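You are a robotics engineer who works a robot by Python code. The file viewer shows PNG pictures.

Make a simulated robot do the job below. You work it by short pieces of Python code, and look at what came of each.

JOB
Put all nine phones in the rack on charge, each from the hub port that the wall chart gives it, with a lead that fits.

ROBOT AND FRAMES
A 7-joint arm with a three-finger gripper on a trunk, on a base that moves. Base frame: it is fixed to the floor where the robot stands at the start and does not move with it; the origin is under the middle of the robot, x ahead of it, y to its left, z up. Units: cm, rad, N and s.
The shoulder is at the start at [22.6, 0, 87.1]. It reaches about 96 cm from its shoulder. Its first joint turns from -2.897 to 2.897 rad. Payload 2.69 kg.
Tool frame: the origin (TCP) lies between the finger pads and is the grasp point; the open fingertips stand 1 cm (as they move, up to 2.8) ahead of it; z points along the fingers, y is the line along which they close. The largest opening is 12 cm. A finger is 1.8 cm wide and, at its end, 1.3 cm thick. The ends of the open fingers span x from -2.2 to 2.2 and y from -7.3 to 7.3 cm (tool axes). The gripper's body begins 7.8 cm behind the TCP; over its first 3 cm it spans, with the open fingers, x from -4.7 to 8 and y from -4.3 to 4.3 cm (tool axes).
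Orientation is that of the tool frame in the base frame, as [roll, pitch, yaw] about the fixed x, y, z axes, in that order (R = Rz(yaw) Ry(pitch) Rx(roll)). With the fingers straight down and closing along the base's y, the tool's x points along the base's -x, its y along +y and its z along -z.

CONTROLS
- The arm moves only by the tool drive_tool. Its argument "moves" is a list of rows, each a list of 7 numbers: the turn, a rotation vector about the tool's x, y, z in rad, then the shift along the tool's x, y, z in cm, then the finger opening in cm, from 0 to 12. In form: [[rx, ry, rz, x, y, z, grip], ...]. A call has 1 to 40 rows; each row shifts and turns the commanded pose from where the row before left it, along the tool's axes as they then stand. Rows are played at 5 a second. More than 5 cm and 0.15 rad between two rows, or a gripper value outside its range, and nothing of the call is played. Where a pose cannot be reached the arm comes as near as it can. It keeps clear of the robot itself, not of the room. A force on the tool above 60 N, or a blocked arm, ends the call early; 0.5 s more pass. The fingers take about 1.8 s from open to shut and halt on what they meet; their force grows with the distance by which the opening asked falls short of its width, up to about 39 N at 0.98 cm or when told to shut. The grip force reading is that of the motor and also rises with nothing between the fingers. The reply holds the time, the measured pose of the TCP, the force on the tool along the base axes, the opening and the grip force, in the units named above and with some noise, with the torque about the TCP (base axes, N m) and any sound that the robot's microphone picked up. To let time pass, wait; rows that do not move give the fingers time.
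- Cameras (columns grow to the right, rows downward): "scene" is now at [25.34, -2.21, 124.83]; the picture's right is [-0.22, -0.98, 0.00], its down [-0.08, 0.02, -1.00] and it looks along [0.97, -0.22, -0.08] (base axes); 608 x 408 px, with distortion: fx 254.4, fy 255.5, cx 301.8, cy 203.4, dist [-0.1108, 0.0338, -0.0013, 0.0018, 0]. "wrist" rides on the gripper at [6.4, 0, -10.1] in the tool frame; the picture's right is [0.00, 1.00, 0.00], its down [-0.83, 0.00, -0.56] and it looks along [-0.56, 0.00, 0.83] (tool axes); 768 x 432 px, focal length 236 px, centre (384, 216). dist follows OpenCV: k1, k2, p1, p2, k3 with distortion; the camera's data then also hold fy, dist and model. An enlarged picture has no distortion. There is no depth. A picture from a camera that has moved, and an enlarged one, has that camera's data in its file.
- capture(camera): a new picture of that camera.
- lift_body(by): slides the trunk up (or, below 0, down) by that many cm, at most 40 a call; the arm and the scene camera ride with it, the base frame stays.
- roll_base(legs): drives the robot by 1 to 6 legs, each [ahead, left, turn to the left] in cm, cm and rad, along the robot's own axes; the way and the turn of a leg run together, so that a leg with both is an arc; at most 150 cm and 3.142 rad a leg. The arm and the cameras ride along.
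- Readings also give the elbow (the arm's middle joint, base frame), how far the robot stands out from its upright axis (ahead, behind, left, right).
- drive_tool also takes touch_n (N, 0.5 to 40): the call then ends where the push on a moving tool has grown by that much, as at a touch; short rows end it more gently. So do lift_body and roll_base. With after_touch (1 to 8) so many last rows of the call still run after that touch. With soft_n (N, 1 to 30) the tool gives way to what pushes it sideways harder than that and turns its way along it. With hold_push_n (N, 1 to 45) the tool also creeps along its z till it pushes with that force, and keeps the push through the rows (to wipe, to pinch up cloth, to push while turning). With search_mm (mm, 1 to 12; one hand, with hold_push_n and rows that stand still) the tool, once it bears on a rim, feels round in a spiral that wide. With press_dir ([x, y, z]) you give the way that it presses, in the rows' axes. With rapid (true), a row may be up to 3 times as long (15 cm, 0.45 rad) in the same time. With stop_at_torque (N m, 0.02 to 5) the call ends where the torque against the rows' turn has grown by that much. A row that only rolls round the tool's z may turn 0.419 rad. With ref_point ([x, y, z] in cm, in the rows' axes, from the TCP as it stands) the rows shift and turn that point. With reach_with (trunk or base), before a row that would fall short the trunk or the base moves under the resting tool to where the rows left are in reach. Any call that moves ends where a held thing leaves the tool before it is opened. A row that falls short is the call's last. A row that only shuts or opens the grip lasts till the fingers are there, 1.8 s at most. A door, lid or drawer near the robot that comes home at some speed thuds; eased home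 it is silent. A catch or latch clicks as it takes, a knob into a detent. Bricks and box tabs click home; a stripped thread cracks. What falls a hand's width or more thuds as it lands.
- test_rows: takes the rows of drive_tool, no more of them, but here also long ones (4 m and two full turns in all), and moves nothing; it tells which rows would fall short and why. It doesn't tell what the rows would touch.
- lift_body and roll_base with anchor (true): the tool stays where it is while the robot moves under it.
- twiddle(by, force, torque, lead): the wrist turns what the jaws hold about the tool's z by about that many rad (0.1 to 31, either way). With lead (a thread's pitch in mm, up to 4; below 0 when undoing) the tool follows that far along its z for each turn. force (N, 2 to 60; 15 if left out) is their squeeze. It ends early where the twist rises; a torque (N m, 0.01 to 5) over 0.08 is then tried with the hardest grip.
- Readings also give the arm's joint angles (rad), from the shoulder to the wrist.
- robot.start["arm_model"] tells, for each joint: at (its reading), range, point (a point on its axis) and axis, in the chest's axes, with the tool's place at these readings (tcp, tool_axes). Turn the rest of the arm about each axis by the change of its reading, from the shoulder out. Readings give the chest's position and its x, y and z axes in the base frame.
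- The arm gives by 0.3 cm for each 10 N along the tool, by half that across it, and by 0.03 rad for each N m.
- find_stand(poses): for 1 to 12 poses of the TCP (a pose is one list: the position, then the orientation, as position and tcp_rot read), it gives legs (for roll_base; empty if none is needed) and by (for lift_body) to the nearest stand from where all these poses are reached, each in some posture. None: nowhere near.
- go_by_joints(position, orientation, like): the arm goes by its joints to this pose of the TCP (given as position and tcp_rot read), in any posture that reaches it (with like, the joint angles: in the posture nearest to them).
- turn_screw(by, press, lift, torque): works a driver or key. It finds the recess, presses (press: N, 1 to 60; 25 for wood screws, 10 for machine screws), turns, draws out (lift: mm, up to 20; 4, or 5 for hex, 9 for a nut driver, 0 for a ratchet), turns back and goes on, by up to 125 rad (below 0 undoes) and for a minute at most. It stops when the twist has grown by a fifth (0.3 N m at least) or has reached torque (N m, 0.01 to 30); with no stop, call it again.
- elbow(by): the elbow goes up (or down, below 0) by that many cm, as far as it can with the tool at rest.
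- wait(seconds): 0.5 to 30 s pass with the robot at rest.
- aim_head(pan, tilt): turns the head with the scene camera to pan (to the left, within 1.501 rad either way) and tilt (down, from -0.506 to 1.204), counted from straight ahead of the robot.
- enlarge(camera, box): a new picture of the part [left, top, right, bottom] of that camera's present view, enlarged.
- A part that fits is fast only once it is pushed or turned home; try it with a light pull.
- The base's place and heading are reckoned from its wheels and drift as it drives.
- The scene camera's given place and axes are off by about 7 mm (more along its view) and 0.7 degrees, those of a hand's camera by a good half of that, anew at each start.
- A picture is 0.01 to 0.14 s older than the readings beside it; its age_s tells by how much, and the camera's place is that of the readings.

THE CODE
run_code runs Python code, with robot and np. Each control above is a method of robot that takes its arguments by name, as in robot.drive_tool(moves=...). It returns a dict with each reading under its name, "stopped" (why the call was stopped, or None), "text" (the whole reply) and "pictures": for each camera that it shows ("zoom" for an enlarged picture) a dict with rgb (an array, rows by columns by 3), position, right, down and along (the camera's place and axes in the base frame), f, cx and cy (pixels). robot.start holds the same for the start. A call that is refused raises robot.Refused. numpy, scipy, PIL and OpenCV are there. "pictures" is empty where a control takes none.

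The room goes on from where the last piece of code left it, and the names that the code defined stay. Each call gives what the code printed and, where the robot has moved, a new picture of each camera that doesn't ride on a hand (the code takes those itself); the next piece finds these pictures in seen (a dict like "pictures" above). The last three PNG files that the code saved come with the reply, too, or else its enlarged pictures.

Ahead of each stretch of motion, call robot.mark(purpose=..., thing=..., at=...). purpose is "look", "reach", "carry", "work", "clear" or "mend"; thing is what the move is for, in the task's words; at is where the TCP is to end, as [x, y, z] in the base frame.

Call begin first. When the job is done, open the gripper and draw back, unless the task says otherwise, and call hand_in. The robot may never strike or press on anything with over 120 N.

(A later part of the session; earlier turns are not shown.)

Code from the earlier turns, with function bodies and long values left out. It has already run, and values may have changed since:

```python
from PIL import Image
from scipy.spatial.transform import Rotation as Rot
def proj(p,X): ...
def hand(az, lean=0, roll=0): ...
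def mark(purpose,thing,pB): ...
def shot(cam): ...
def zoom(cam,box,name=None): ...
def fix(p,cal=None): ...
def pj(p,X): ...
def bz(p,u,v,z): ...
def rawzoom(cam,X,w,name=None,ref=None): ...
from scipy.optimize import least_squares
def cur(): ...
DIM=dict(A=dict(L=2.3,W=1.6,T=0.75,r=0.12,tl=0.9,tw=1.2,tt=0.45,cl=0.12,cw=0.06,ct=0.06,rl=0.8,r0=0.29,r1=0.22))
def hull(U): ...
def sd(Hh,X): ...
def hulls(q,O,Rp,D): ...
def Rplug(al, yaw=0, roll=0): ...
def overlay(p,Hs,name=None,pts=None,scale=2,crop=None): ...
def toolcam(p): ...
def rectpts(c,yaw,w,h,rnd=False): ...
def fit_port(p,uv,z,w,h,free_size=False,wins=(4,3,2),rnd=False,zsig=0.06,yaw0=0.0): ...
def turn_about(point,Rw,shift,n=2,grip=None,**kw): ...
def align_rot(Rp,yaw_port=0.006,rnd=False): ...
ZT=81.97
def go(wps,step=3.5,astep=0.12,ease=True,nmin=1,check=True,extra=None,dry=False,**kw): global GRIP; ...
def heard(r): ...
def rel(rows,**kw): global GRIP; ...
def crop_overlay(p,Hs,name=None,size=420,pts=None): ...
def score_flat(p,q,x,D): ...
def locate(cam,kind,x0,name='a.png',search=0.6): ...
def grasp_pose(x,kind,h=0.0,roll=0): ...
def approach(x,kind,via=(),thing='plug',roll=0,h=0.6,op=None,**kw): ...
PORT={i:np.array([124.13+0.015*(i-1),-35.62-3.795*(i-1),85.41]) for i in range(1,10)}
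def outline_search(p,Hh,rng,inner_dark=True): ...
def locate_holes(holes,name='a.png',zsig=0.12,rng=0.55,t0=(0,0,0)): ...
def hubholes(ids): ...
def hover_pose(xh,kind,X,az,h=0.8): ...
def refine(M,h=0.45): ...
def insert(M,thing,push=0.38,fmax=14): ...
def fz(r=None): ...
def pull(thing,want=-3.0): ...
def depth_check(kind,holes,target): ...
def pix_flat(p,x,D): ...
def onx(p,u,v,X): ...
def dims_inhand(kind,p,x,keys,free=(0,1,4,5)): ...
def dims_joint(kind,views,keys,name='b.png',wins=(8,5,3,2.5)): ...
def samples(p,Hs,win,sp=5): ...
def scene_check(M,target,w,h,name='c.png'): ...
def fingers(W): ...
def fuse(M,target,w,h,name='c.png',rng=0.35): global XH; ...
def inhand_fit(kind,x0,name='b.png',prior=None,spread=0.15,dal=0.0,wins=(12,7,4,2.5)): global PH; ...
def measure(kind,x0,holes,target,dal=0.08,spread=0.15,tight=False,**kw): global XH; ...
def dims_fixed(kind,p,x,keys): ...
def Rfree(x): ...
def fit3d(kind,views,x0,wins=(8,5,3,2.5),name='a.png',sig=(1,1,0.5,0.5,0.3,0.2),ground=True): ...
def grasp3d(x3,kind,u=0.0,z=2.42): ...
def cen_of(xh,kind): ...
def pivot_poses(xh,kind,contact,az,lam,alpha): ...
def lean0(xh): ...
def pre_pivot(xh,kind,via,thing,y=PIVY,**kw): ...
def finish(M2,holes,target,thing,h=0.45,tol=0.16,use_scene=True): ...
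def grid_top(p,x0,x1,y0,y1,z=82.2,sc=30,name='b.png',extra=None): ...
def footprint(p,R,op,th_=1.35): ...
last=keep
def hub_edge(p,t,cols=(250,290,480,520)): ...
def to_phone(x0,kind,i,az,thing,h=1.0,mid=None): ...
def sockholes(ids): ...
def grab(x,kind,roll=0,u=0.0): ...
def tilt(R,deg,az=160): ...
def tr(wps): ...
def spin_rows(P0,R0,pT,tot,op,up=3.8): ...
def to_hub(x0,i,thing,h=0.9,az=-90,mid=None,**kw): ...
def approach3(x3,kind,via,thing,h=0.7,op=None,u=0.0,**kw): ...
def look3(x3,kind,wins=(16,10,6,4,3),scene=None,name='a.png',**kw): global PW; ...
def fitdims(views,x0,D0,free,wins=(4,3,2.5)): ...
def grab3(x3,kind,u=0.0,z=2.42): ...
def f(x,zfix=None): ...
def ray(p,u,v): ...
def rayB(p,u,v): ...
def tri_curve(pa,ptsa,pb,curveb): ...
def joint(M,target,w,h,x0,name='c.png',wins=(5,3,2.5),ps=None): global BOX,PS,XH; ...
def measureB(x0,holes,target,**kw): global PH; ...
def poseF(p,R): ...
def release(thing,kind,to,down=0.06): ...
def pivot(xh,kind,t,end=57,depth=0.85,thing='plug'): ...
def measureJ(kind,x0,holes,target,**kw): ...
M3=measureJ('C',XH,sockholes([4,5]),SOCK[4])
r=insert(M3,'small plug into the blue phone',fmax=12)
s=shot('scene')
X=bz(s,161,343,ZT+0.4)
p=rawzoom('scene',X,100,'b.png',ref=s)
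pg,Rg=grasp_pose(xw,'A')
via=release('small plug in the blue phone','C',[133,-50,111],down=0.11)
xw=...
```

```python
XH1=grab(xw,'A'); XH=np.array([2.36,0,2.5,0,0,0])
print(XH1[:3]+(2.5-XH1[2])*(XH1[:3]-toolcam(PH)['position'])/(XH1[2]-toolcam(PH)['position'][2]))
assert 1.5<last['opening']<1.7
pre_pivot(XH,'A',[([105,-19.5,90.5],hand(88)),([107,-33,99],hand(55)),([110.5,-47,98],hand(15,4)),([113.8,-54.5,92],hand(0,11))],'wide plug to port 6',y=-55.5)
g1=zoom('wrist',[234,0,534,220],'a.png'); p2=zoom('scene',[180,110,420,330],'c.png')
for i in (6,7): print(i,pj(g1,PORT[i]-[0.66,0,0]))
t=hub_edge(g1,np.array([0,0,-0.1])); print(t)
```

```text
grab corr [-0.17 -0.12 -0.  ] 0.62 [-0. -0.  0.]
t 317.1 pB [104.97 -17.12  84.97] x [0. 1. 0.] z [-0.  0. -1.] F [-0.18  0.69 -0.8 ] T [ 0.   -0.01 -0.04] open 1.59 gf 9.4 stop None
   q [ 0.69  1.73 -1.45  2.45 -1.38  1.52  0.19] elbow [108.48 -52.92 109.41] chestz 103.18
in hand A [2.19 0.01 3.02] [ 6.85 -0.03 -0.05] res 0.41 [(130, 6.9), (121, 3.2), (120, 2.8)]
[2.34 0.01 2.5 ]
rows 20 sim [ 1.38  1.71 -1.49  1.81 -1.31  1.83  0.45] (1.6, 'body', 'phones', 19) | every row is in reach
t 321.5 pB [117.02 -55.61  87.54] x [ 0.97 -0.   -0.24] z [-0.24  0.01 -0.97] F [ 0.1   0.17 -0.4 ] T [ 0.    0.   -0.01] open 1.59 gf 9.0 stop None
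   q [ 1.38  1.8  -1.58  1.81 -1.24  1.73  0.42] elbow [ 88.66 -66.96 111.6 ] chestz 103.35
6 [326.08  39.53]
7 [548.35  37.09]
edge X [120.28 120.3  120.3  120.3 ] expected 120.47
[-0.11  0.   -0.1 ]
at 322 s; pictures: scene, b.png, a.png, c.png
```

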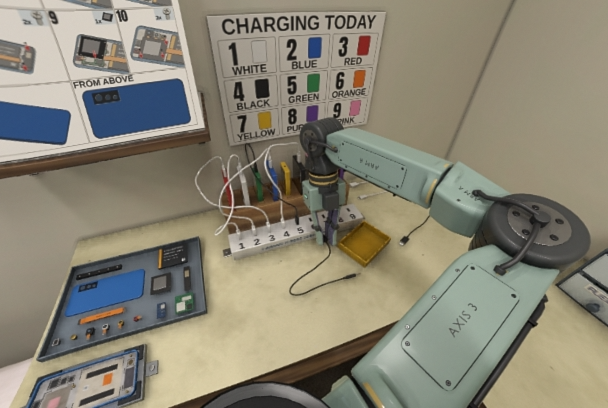

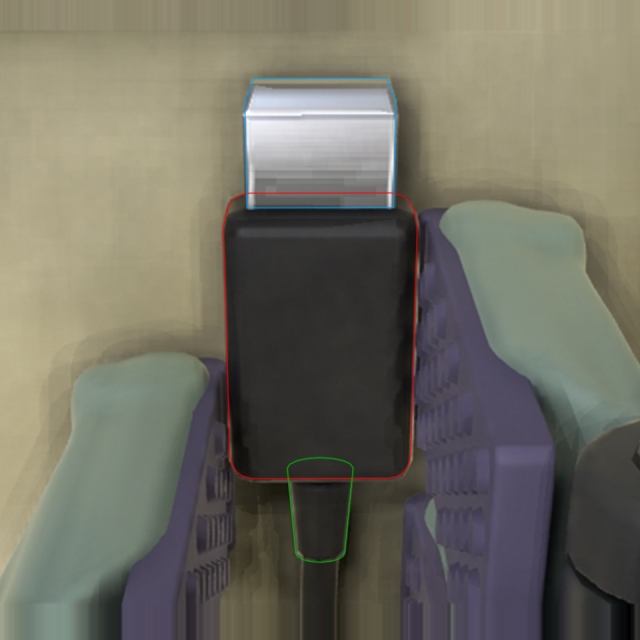

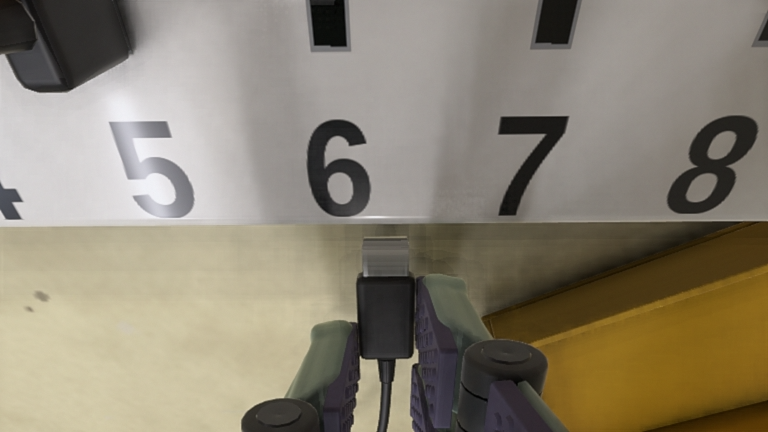

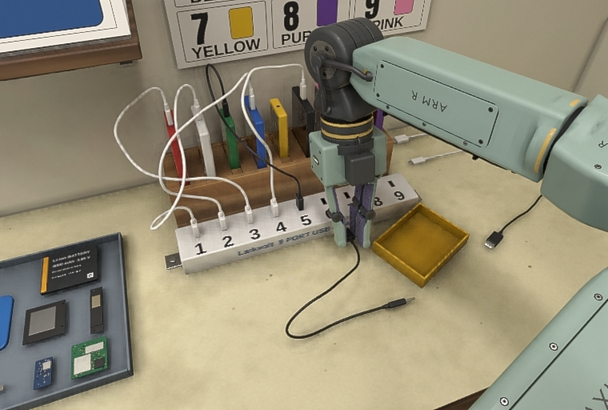

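```python
t=np.array([-0.12,0,-0.06])
x0=pivot(XH,'A',t,end=58,thing='wide plug')
to_hub(x0,6,'wide plug to port 6',h=1.0,mid=[([120.8,-56.2,92.8],hand(-52,13))])
M=measure('A',x0,hubholes([6,7]),PORT[6]); print(x0); M2=fuse(M,PORT[6],1.325,0.565,rng=0.5)
```

```text
t 324.3 pB [118.41 -55.76  89.27] x [ 1.   -0.   -0.04] z [-0.04 -0.   -1.  ] F [-3.    0.62  2.1 ] T [0.04 0.15 0.01] open 1.59 gf 10.1 stop None
   q [ 1.48  1.8  -1.49  1.91 -1.31  1.61  0.44] elbow [ 85.6  -67.47 112.17] chestz 103.35
rows 17 sim [ 1.4   1.79 -1.6   1.49 -0.79  1.52  1.63] (1.5, 'body', 'phones', 15) | every row is in reach
t 328.5 pB [124.3  -55.5   91.47] x [-0.   -0.85 -0.53] z [ 0.01  0.53 -0.85] F [ 0.5   0.05 -0.2 ] T [-0.01 -0.02 -0.02] open 1.59 gf 22.5 stop None
   q [ 1.4   1.79 -1.6   1.49 -0.79  1.51  1.63] elbow [ 88.01 -67.07 111.27] chestz 103.35
in hand A [ 1.43 -0.01  3.97] [45.9  -1.16 -0.35] res 0.44 [(114, 45.9), (113, 45.7), (113, 45.5), (85, 50.1), (85, 42.6), (85, 66.8)]
holes offset [0.12 0.13 0.03] yaw -0.14 size 0.001 res 0.09 each [array([0.13, 0.15]), array([0.12, 0.15])]
tip->hole [-0.02  0.33 -1.03] turn [12.01  1.31 -0.05]
[1.44 0.   4.05 1.01 0.   0.  ]
depth shift -0.14 [(-0.32, 0.07), (-0.3, 0.072), (-0.28, 0.072), (-0.25, 0.067), (-0.23, 0.066), (-0.14, 0.089), (0.34, 0.067)] scene hole-map [-0.01 -0.02  0.  ] tip->hole [-0.02  0.43 -1.12]
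at 328 s; pictures: scene, b.png, a.png, c.png
```

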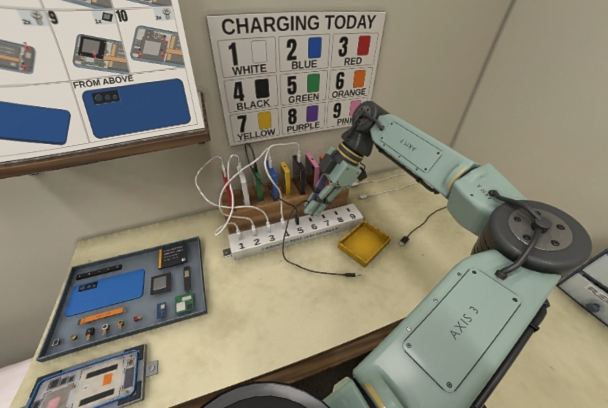

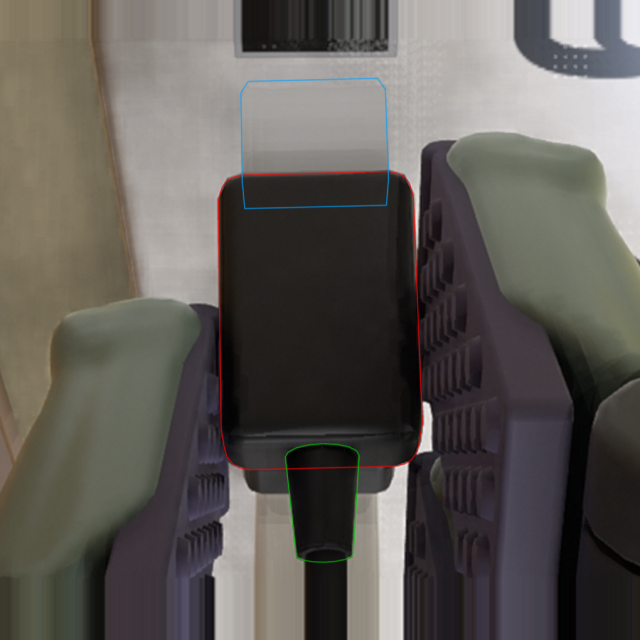

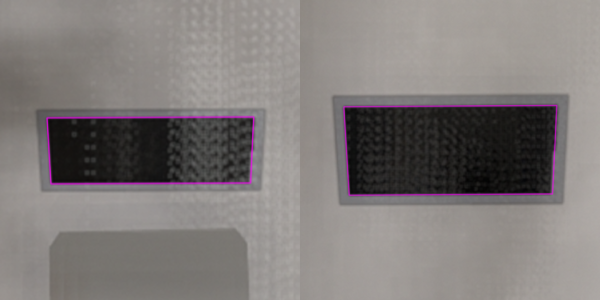

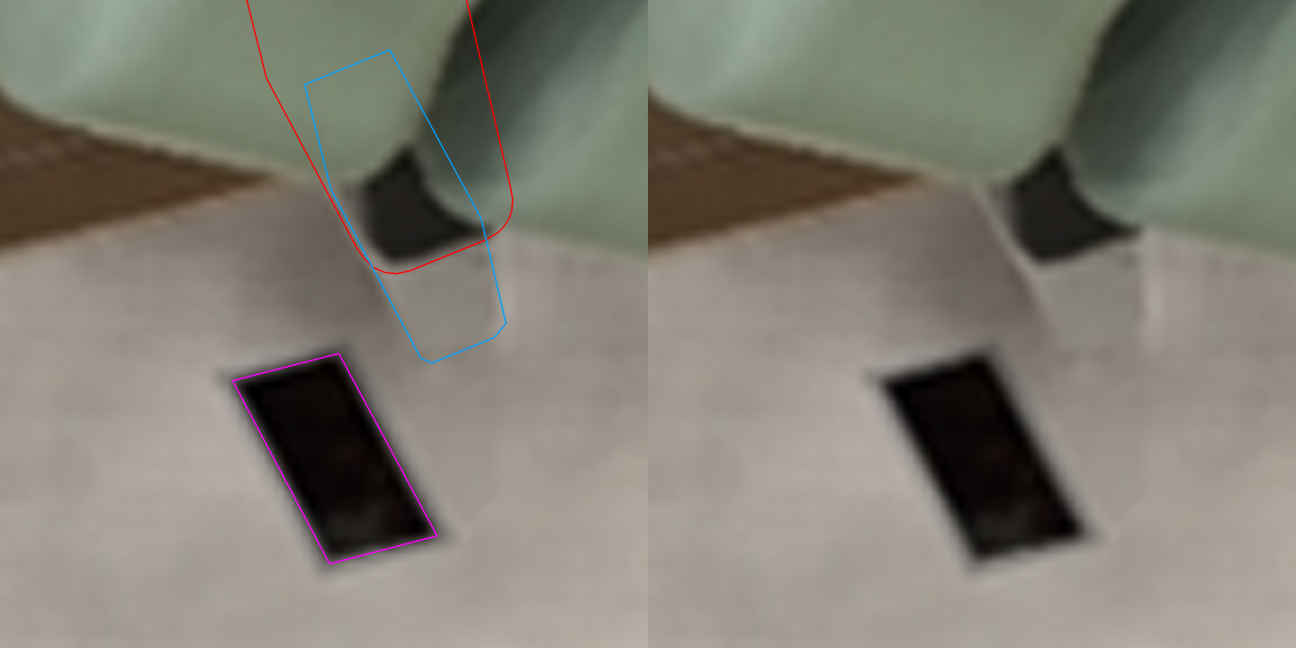

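```python
M2=joint(dict(M,pose=cur()),PORT[6],1.325,0.565,np.array([1.46,0,3.85,np.radians(48),-0.02,0]))
Image.fromarray(np.clip(PH['rgb'][:,254:514].astype(float)**0.7*5.5,0,255).astype(np.uint8)).resize((780,1296),Image.LANCZOS).save('b.png')
```

```text
joint 128 [ 1.47 -0.01  3.83] [47.65 -1.06 -0.35] [0.01 0.03]
  joint 129 [ 1.47 -0.01  3.83] [47.68 -1.06 -0.37] [0.01 0.03]
  joint 123 [ 1.35 -0.01  4.25] [40.21 -1.23  0.48] [-0.02  0.02]
scene hole-map [-0.01 -0.02  0.  ] tip->hole [-0.02  0.41 -1.12] turn [10.23  1.23  0.1 ]
at 328 s; pictures: c.png, b.png
```

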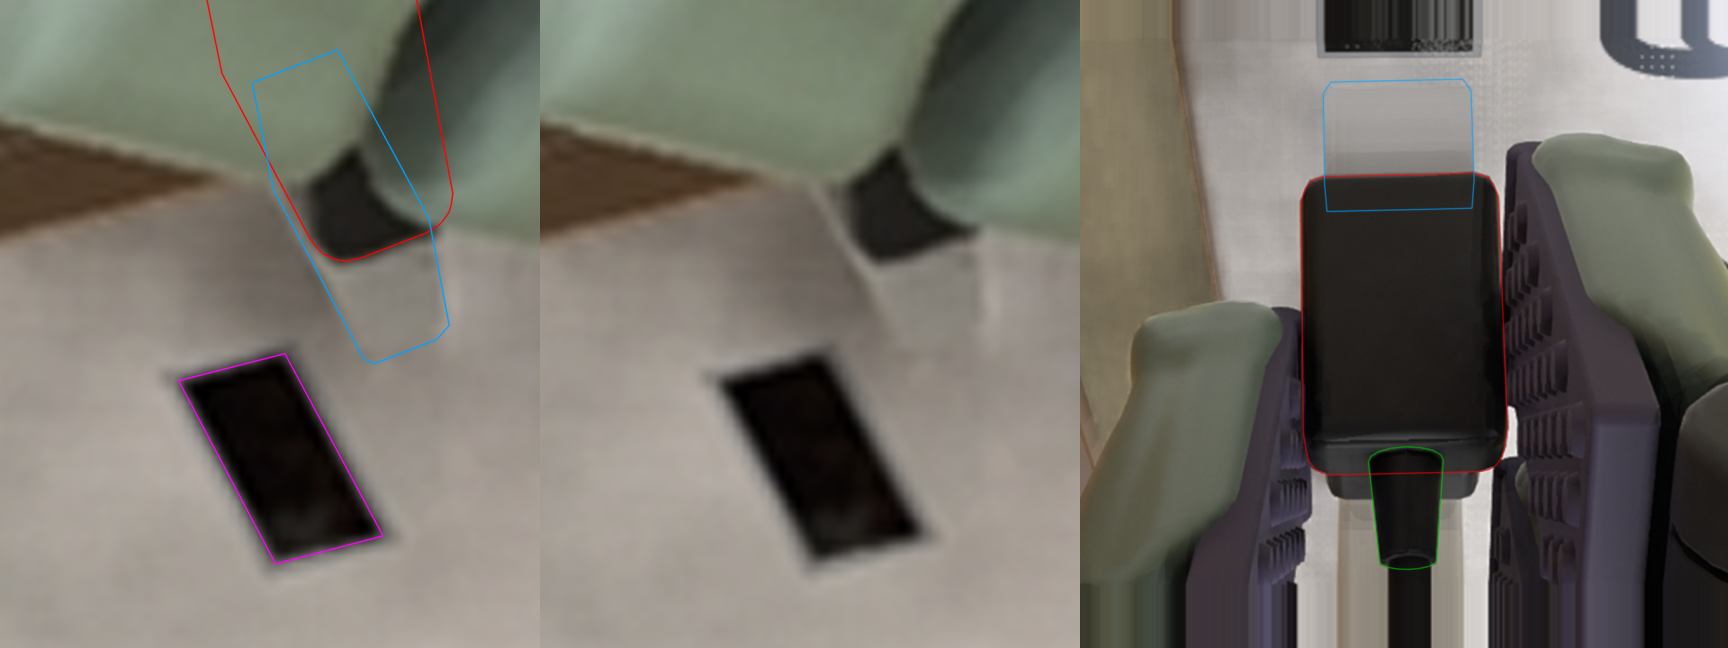

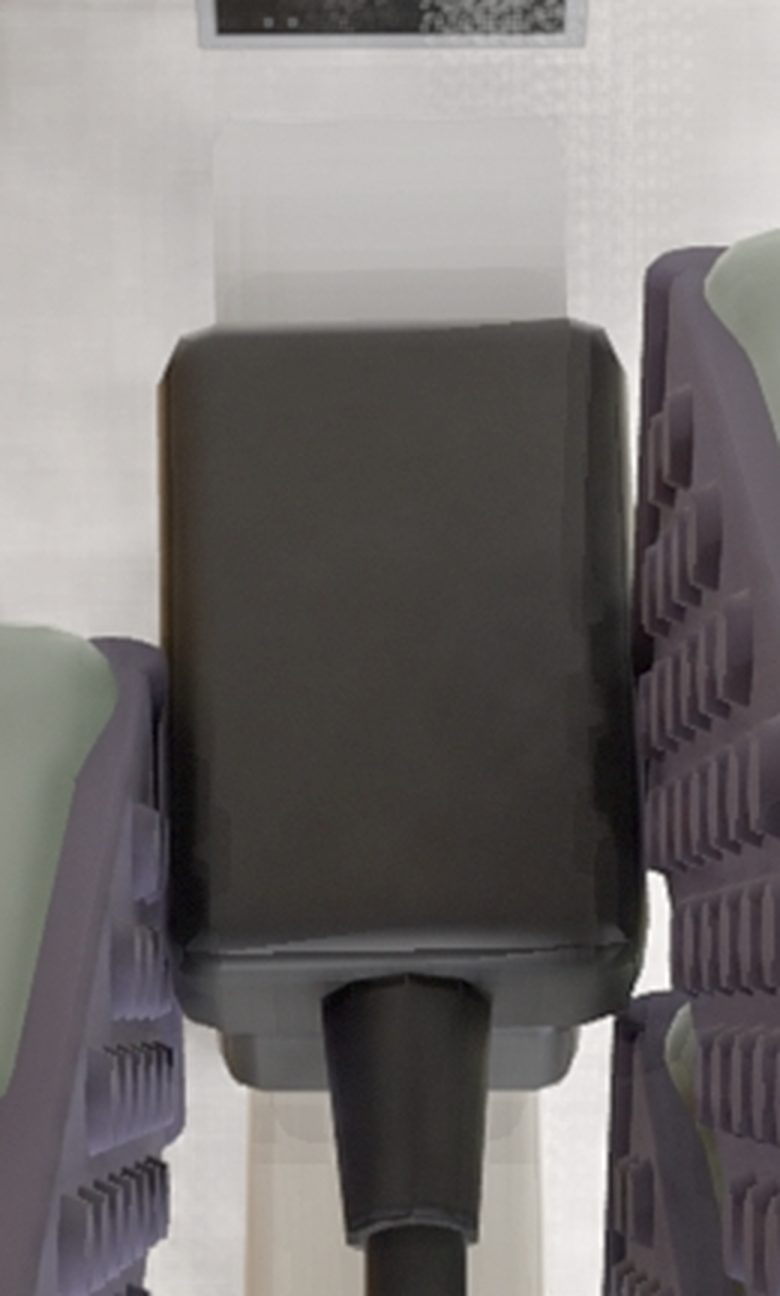

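```python
mark('work','press the wide plug into port 6',cur()[0]+M2['X']-M2['tip']-[0,0,0.9])
refine(M2,0.42); M3=measureJ('A',XH,hubholes([6,7]),PORT[6])
```

```text
t 329.8 pB [124.27 -55.76  90.46] x [-0.01 -0.74 -0.67] z [-0.01  0.67 -0.74] F [-0.09  0.63  0.1 ] T [ 0.03 -0.01  0.02] open 1.59 gf 23.1 stop None
   q [ 1.39  1.7  -1.6   1.38 -0.7   1.58  1.57] elbow [ 88.51 -67.67 107.65] chestz 103.35
in hand A [ 1.43 -0.01  3.88] [50.05 -1.11  0.24] res 0.42 [(127, 50.0)]
holes offset [ 0.01  0.27 -0.08] yaw 0.49 size 0.007 res 0.48 each [array([-0.02,  0.17]), array([0.04, 0.21])]
  joint 148 [ 1.5  -0.01  3.9 ] [35.71 -1.22 -0.06] [-0.    0.04]
  joint 143 [ 1.5  -0.01  3.91] [35.08 -1.19 -0.22] [-0.    0.03]
  joint 147 [ 1.44 -0.    4.1 ] [32.43 -1.13 -0.24] [-0.02 -0.07]
scene hole-map [-0.02 -0.01  0.  ] tip->hole [-0.05  0.12 -0.34] turn [12.15  0.42  0.19]
at 330 s; pictures: scene, b.png, a.png, c.png
```

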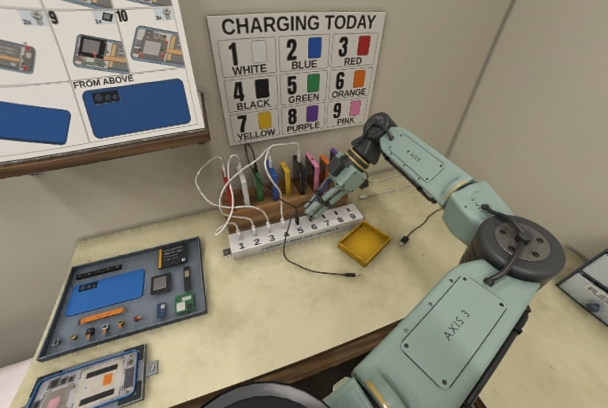

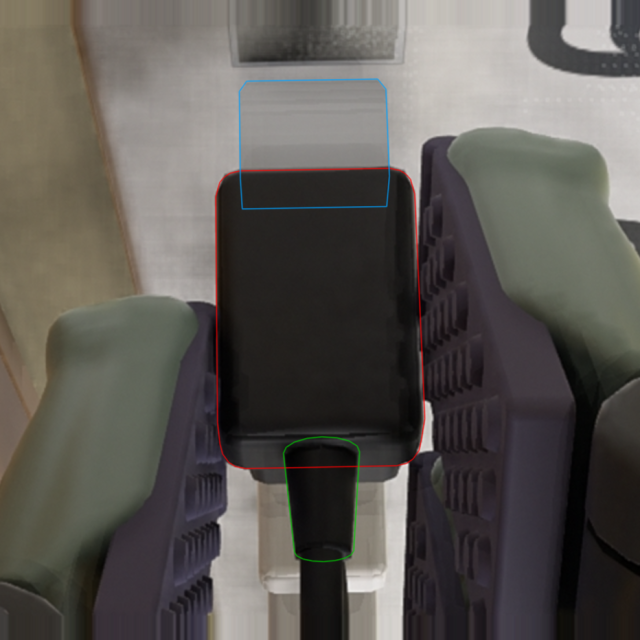

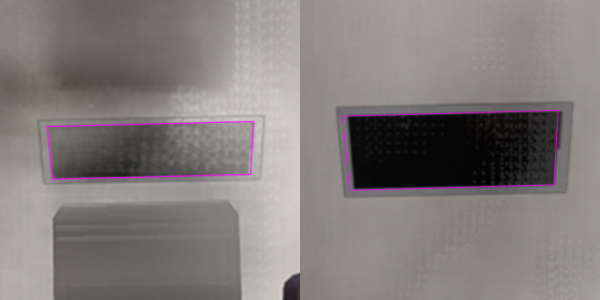

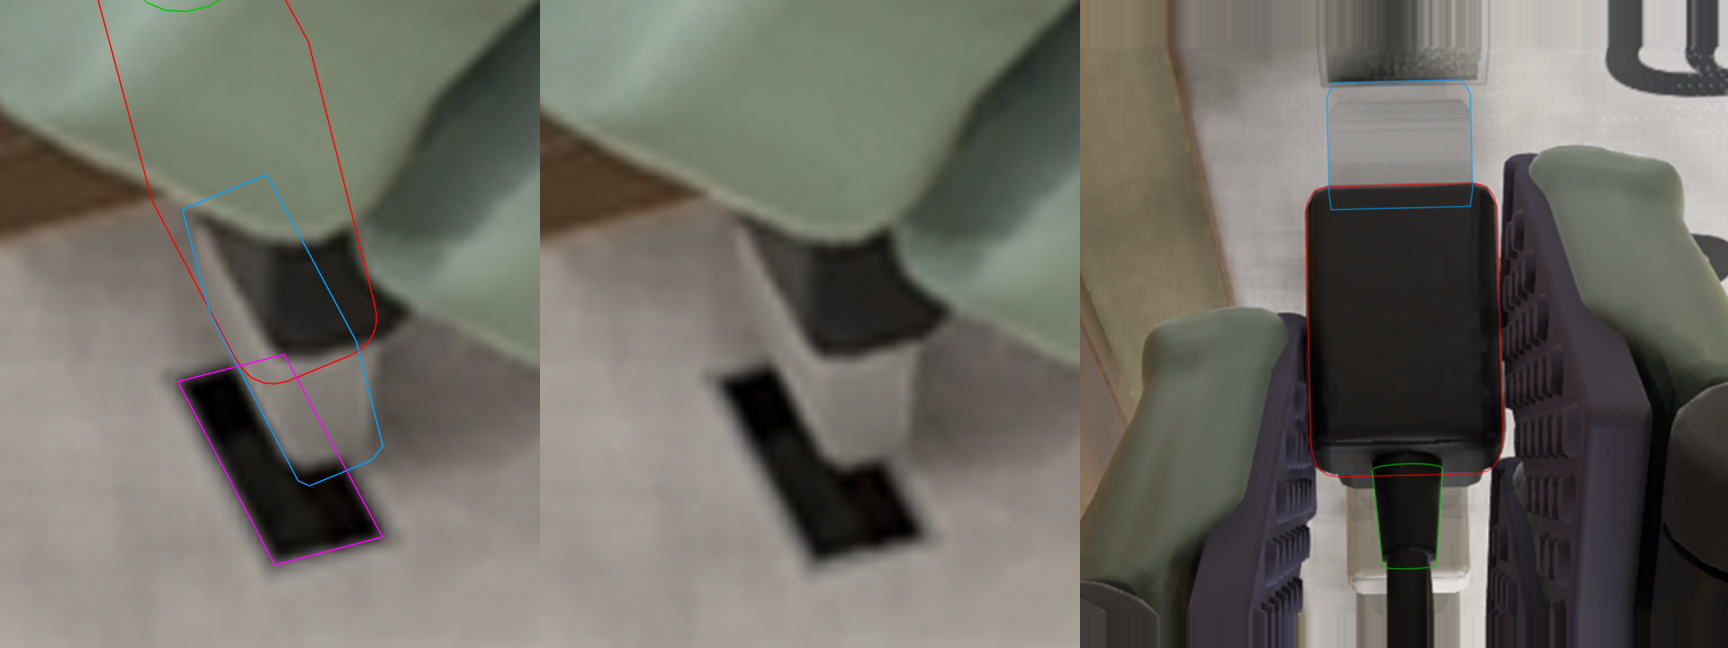

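```python
Image.fromarray(np.clip(PH['rgb'][:,254:514].astype(float)**0.75*4.3,0,255).astype(np.uint8)).resize((780,1296),Image.LANCZOS).save('b.png')
acc=[rawzoom('scene',PORT[6]+[0,0,0.5],100) for i in range(4)]; print([(a['cx'],a['cy']) for a in acc],PS['cx'],PS['cy'])
im=np.mean([a['rgb'].astype(float) for a in acc if (a['cx'],a['cy'])==(PS['cx'],PS['cy'])]+[PS['rgb'].astype(float)],0); c=im[BOX[1]+15:BOX[3],BOX[0]:BOX[2]]
Image.fromarray(np.clip((c-30)*1.6,0,255).astype(np.uint8)).resize((c.shape[1]*16,c.shape[0]*16),Image.BICUBIC).save('a.png'); print(BOX)
q=fix(PS); v=proj(q,PORT[6]+[0,0,1])-proj(q,PORT[6]); print('vertical in picture',np.degrees(np.arctan2(v[0],v[1])))
```

```text
[(254.0, 112.9), (254.0, 112.9), (254.0, 112.9), (254.0, 112.9)] 254.0 112.9
(275, 160, 335, 232)
vertical in picture 177.58040139648693
at 330 s; pictures: b.png, a.png
```

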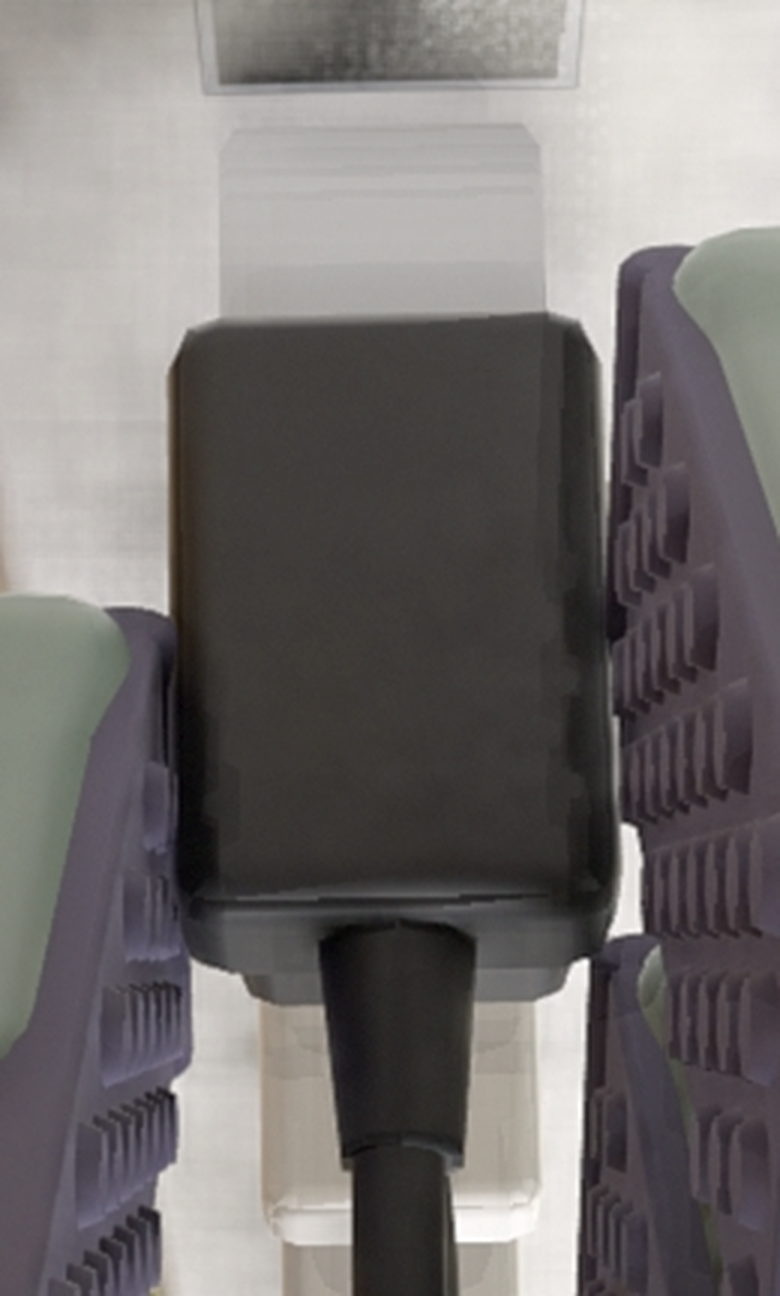

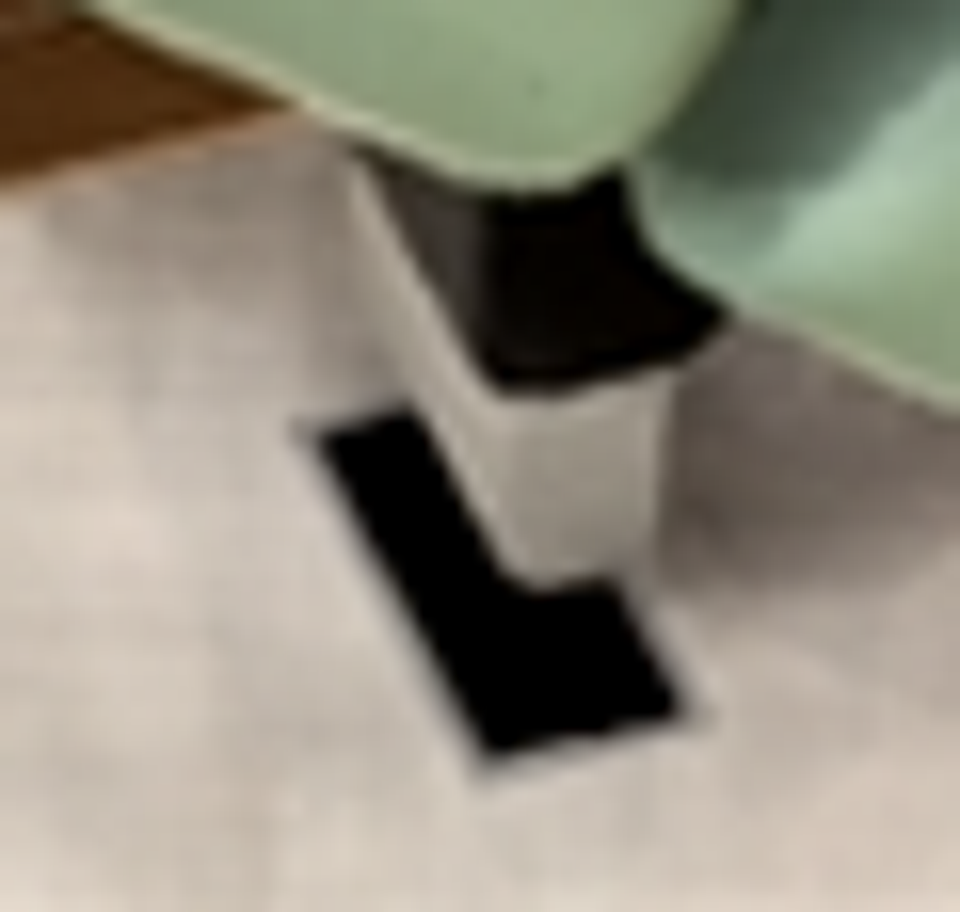

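```python
def manjoint(kind,x0,mw,ms,X,target,w,h,name='c.png'):
    global XH
    D=DIM[kind]; rnd=kind=='B'; p=PS; q=fix(p); qw=toolcam(PH); P0,R0=M3['pose']; target=np.array(target,float)
    sh,sc=outline_search(p,hull(proj(q,rectpts(target,0.004,w,h,rnd))),4)
    Xs=fit_port(p,proj(q,target)+sh,target[2],w,h,wins=(1.5,1.2,1.2),rnd=rnd,zsig=0.001,yaw0=0.004)[0][:3]; off=Xs-X
    HW=lambda x:hulls(qw,x[:3],Rplug(*x[3:6]),D); HS=lambda x:hulls(q,P0+off+R0@x[:3],R0@Rplug(*x[3:6]),D)
    def res(x):
        a,b=HW(x),HS(x); return np.r_[[sd(a[k],np.array([[u,v]]))[0]/0.7 for k,u,v in mw],[sd(b[k],np.array([[u,v]]))[0]/0.3 for k,u,v in ms],(x-x0)/[0.3,0.06,0.3,0.1,0.03,0.02]]
    s=least_squares(res,x0,loss='soft_l1',x_scale=0.01); x=s.x; XH=x.copy(); print(x[:3],np.degrees(x[3:]),s.fun.round(1))
    Hs=HS(x); Hs['p']=hull(proj(q,rectpts(Xs,0.004,w,h,rnd)))
    Image.fromarray(np.hstack([overlay(p,Hs,scale=9,crop=BOX),overlay(p,{},scale=9,crop=BOX),crop_overlay(PH,HW(x),size=648)])).save(name)
    Rp=R0@Rplug(*x[3:]); M=dict(M3); M['X']=X; M['tip']=P0+R0@x[:3]+Rp[:,0]*D['tl']; M['Rw']=align_rot(Rp,0.004,rnd)
    print('tip->hole',X-M['tip'],'turn',np.degrees(Rot.from_matrix(M['Rw']).as_rotvec())); return M
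mw=[('tip',280,128),('tip',490,124),('tip',219,170),('tip',541,170),('tip',220,290),('tip',546,290),('body',260,317),('body',500,312),('body',168,400),('body',601,400),('body',171,580),('body',612,620),('body',620,860),('body',177,860),('body',290,972),('body',520,965),('rel',321,950),('rel',475,950),('rel',342,1155),('rel',464,1155)]
mw=[(k,254+(x+0.5)/3-0.5,(y+0.5)/3-0.5) for k,x,y in mw]
ms=[('tip',672,400),('tip',660,520),('tip',575,585),('tip',470,510),('tip',420,420),('body',600,385),('body',430,290)]
ms=[(k,BOX[0]+(x+0.5)/16-0.5,BOX[1]+15+(y+0.5)/16-0.5) for k,x,y in ms]
t,yw,mid=locate_holes(hubholes([7,8])); X=mid+t+Rot.from_euler('z',yw).apply(PORT[6]-mid); print(X,M3['X']); M3['pose']=cur()
M4=manjoint('A',np.array([1.45,0,3.85,np.radians(50),-0.02,0]),mw,ms,X,PORT[6],1.325,0.565)
```

```text
hole out of view [124.23 -62.18  85.41]
holes offset [-0.    0.32 -0.12] yaw 0.05 size 0.001 res 0.12 each [array([-0.04,  0.19])]
[124.2  -54.28  85.29] [124.19 -54.32  85.33]
[ 1.47 -0.01  3.77] [51.3  -0.97 -0.94] [-1.4 -2.1 -0.1 -0.5 -0.1 -0.4  0.8  0.2 -0.9 -2.3 -2.  -1.7 -2.7 -4.5  0.6 -0.  -2.5 -3.1 -1.  -0.8  0.4  1.1  1.8 -1.2 -1.   0.1  1.4  0.1 -0.1 -0.3  0.2  0.1 -0.8]
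tip->hole [-0.04 -0.02 -0.49] turn [-3.44  0.2  -0.43]
at 330 s; pictures: a.png, c.png
```

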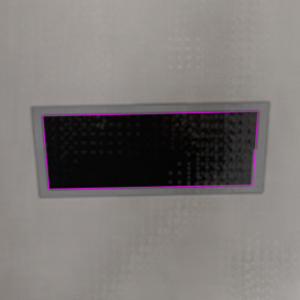

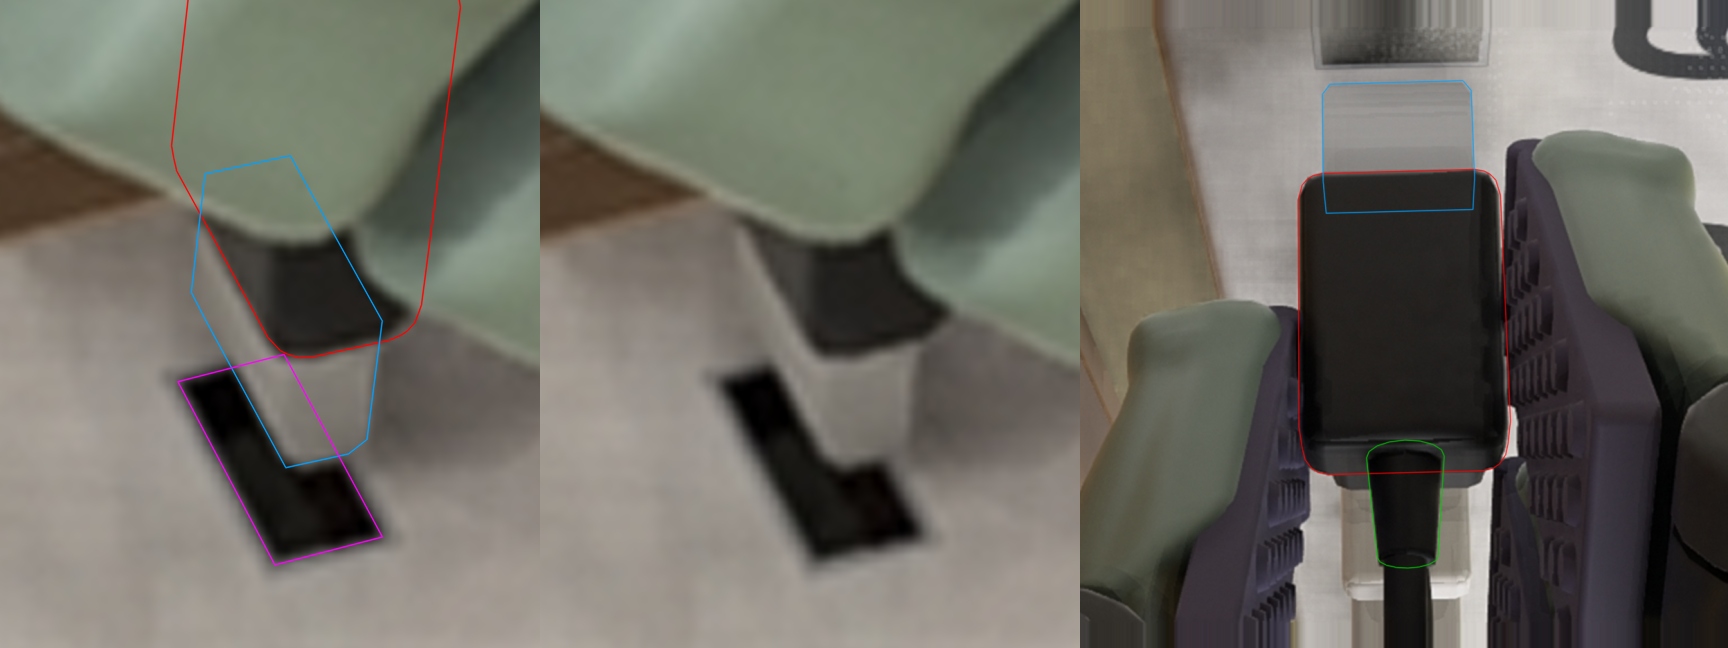

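```python
M4['Rw']=Rot.from_rotvec(Rot.from_matrix(M4['Rw']).as_rotvec()*[0.65,1,0]).as_matrix(); refine(M4,0.45)
XF=np.array([1.465,-0.01,3.80,np.radians(50.2),-0.018,0])
def fixedM(kind,xh,holes,target):
    t,yw,mid=locate_holes(holes); X=mid+t+Rot.from_euler('z',yw).apply(np.array(target)-mid); P0,R0=cur(); Rp=R0@Rplug(*xh[3:]); tip=P0+R0@xh[:3]+Rp[:,0]*DIM[kind]['tl']
    Rw=align_rot(Rp,0.004,kind=='B'); print('tip->hole',X-tip,'turn',np.degrees(Rot.from_matrix(Rw).as_rotvec())); return dict(tip=tip,X=X,Rw=Rw,kind=kind,t=t,pose=(P0,R0))
inhand_fit('A',XF,spread=0,wins=(4,3),prior=[0.04,0.03,0.04,0.01,0.01,0.01]); XH=XF.copy()
M=fixedM('A',XF,hubholes([6,7]),PORT[6]); M2=fuse(M,PORT[6],1.325,0.565)
```

```text
t 330.7 pB [124.34 -55.68  90.59] x [-0.02 -0.77 -0.64] z [-0.01  0.64 -0.77] F [0.9  1.33 0.2 ] T [-0.04 -0.02  0.03] open 1.59 gf 22.4 stop None
   q [ 1.38  1.72 -1.61  1.4  -0.72  1.57  1.59] elbow [ 88.71 -67.55 108.34] chestz 103.35
in hand A [ 1.43 -0.01  3.88] [50.3  -1.09 -0.01] res 0.35 [(130, 50.3)]
holes offset [-0.01  0.21 -0.01] yaw 0.09 size 0.002 res 0.16 each [array([-0.01,  0.22]), array([0. , 0.2])]
tip->hole [-0.09 -0.03 -0.44] turn [-0.2  -0.11  0.48]
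depth shift -0.02 [(-0.19, 0.108), (-0.02, 0.167), (0.13, 0.119), (0.32, 0.097)] scene hole-map [-0.02 -0.01  0.  ] tip->hole [-0.09 -0.01 -0.45]
at 331 s; pictures: scene, b.png, a.png, c.png
```

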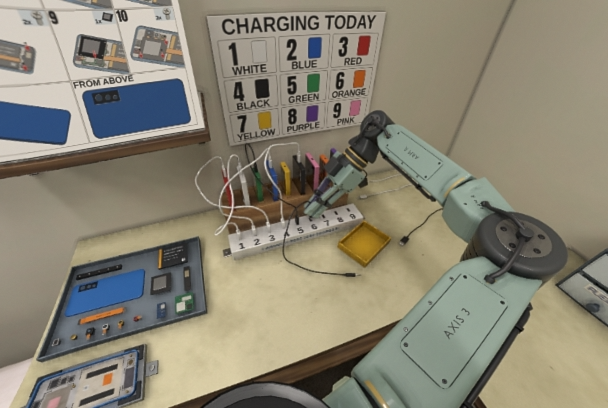

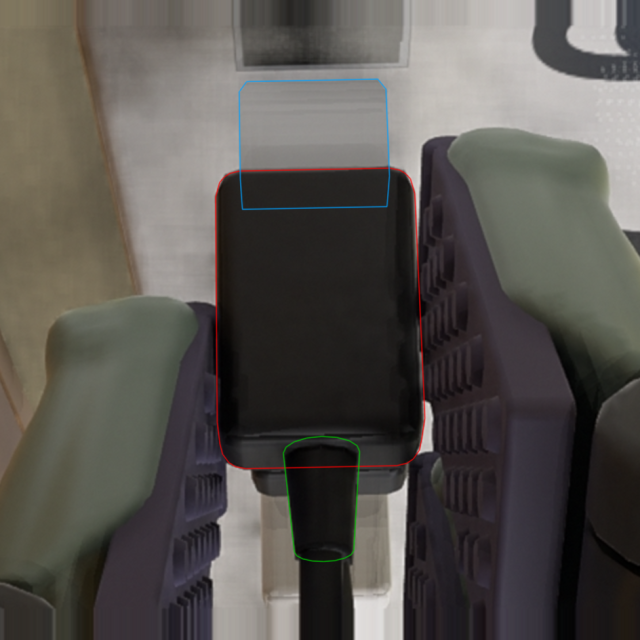

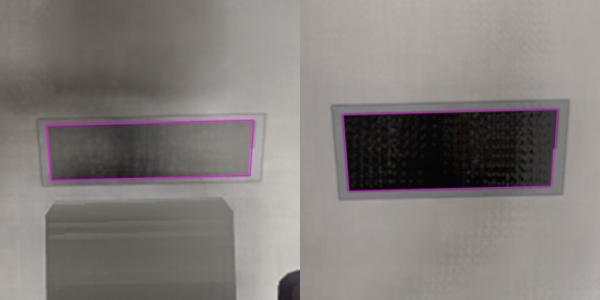

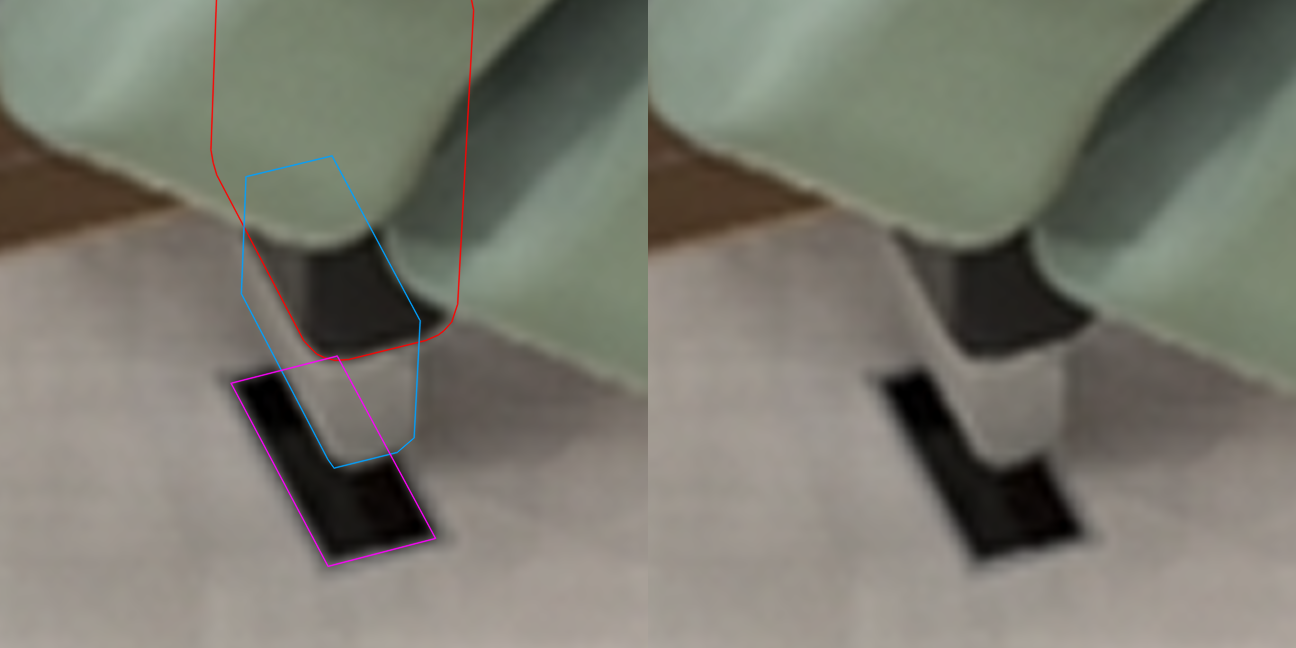

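```python
r=insert(M2,'wide plug into port 6',fmax=14)
if heard(r) and fz()[2]>3: pull('wide plug',-4.5); print(last['mean force'])
s=shot('scene'); X=bz(s,404,241,ZT+0.4); print(X)
p=rawzoom('scene',X,100,'b.png',ref=s)
xw,pp=locate('scene','A',[X[0]-0.3,X[1]+0.5,np.radians(122)],'a.png',search=1.0)
pg,Rg=grasp_pose(xw,'A'); print(pg)
grid_top(s,92,141,-117,-35,sc=11,name='c.png',extra=footprint(pg,Rg,2.8));
```

```text
t 333.0 pB [124.26 -55.9   89.26] x [-0.01 -0.76 -0.65] z [-0.01  0.65 -0.76] F [ 0.93  1.77 10.4 ] T [ 0.24 -0.03 -0.01] open 1.59 gf 22.9 stop None
   q [ 1.39  1.7  -1.62  1.4  -0.73  1.56  1.57] elbow [ 88.38 -67.42 107.64] chestz 103.35
   ['heard: snap']
   ['heard: snap']
t 333.8 pB [124.28 -55.79  89.16] x [-0.01 -0.76 -0.65] z [-0.01  0.65 -0.76] F [ 4.52  1.74 -2.5 ] T [ 0.09 -0.15 -0.03] open 1.59 gf 22.8 stop None
   q [ 1.39  1.7  -1.62  1.41 -0.73  1.55  1.58] elbow [ 88.17 -67.52 107.73] chestz 103.33
[2.33, 3.58, -2.11]
[111.2  -76.46  82.37]
scene A [111.11 -76.14] 114.7 res 0.45 scores [43, 43, 40, 40, 37, 22, 19]
[112.1  -78.29  84.82]
at 334 s; pictures: scene, b.png, a.png, c.png
```

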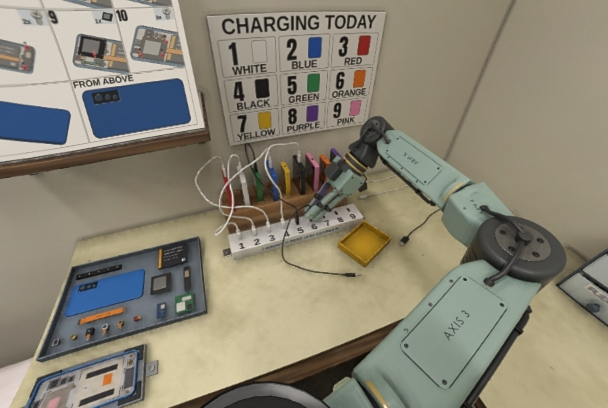

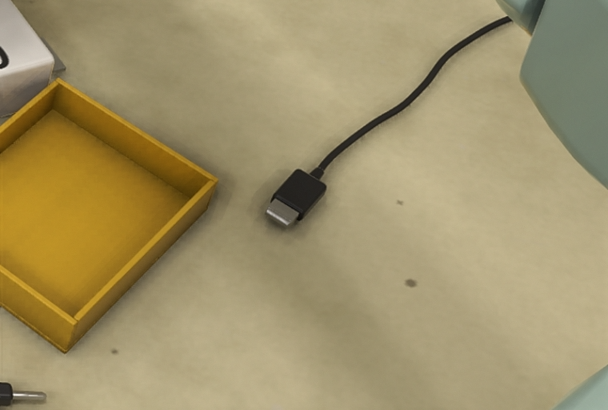

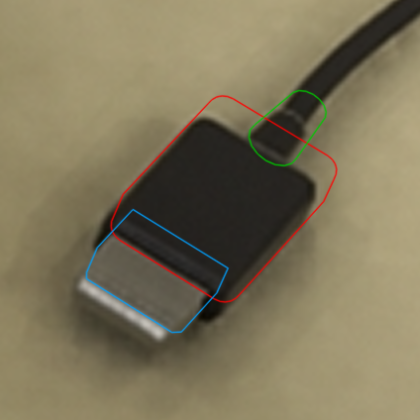

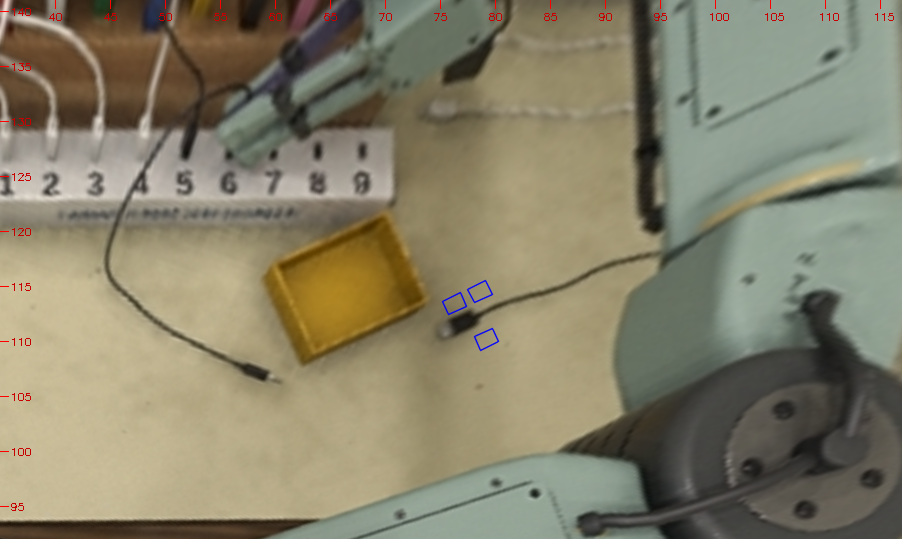

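```python
xw,pp=locate('scene','A',[110.9,-75.7,np.radians(116)],'a.png',search=0.15); print(xw)
via=release('wide plug in port 6','A',[120,-63,94])
xw=approach(xw,'A',via+[([119,-64,94.5],hand(-58,16),2.9),([113.5,-74,93],hand(45,0))],'wide plug of the last black lead',op=2.9,astep=0.14)
p2=zoom('scene',[180,110,420,330],'c.png')
```

```text
scene A [110.91 -75.76] 115.5 res 0.46 scores [40, 40, 39, 38, 38, 38, 38]
[110.91 -75.76   2.02]
t 335.2 pB [124.29 -55.78  89.17] x [-0.01 -0.76 -0.65] z [-0.01  0.65 -0.76] F [0.65 0.9  0.2 ] T [-0.03  0.02 -0.01] open 2.94 gf 0.1 stop None
   q [ 1.39  1.7  -1.62  1.41 -0.73  1.55  1.58] elbow [ 88.26 -67.64 107.69] chestz 103.35
rows 32 sim [ 1.71  1.59 -1.45  1.57 -1.55  1.7  -2.16] (1.2, 'body', 'phones', 1) | every row is in reach
t 342.1 pB [111.8  -77.77  85.67] x [-0.43  0.9   0.  ] z [-0.  0. -1.] F [ 0.22  0.57 -0.2 ] T [ 0.01  0.01 -0.03] open 2.94 gf 0.1 stop None
   q [ 1.71  1.63 -1.48  1.57 -1.52  1.67 -2.15] elbow [ 77.01 -69.27 105.57] chestz 103.37
wrist A [111.1  -75.84] 114.4 res 1.4 scores [116, 115, 111, 105, 105, 102, 85]
at 342 s; pictures: scene, a.png, c.png
```

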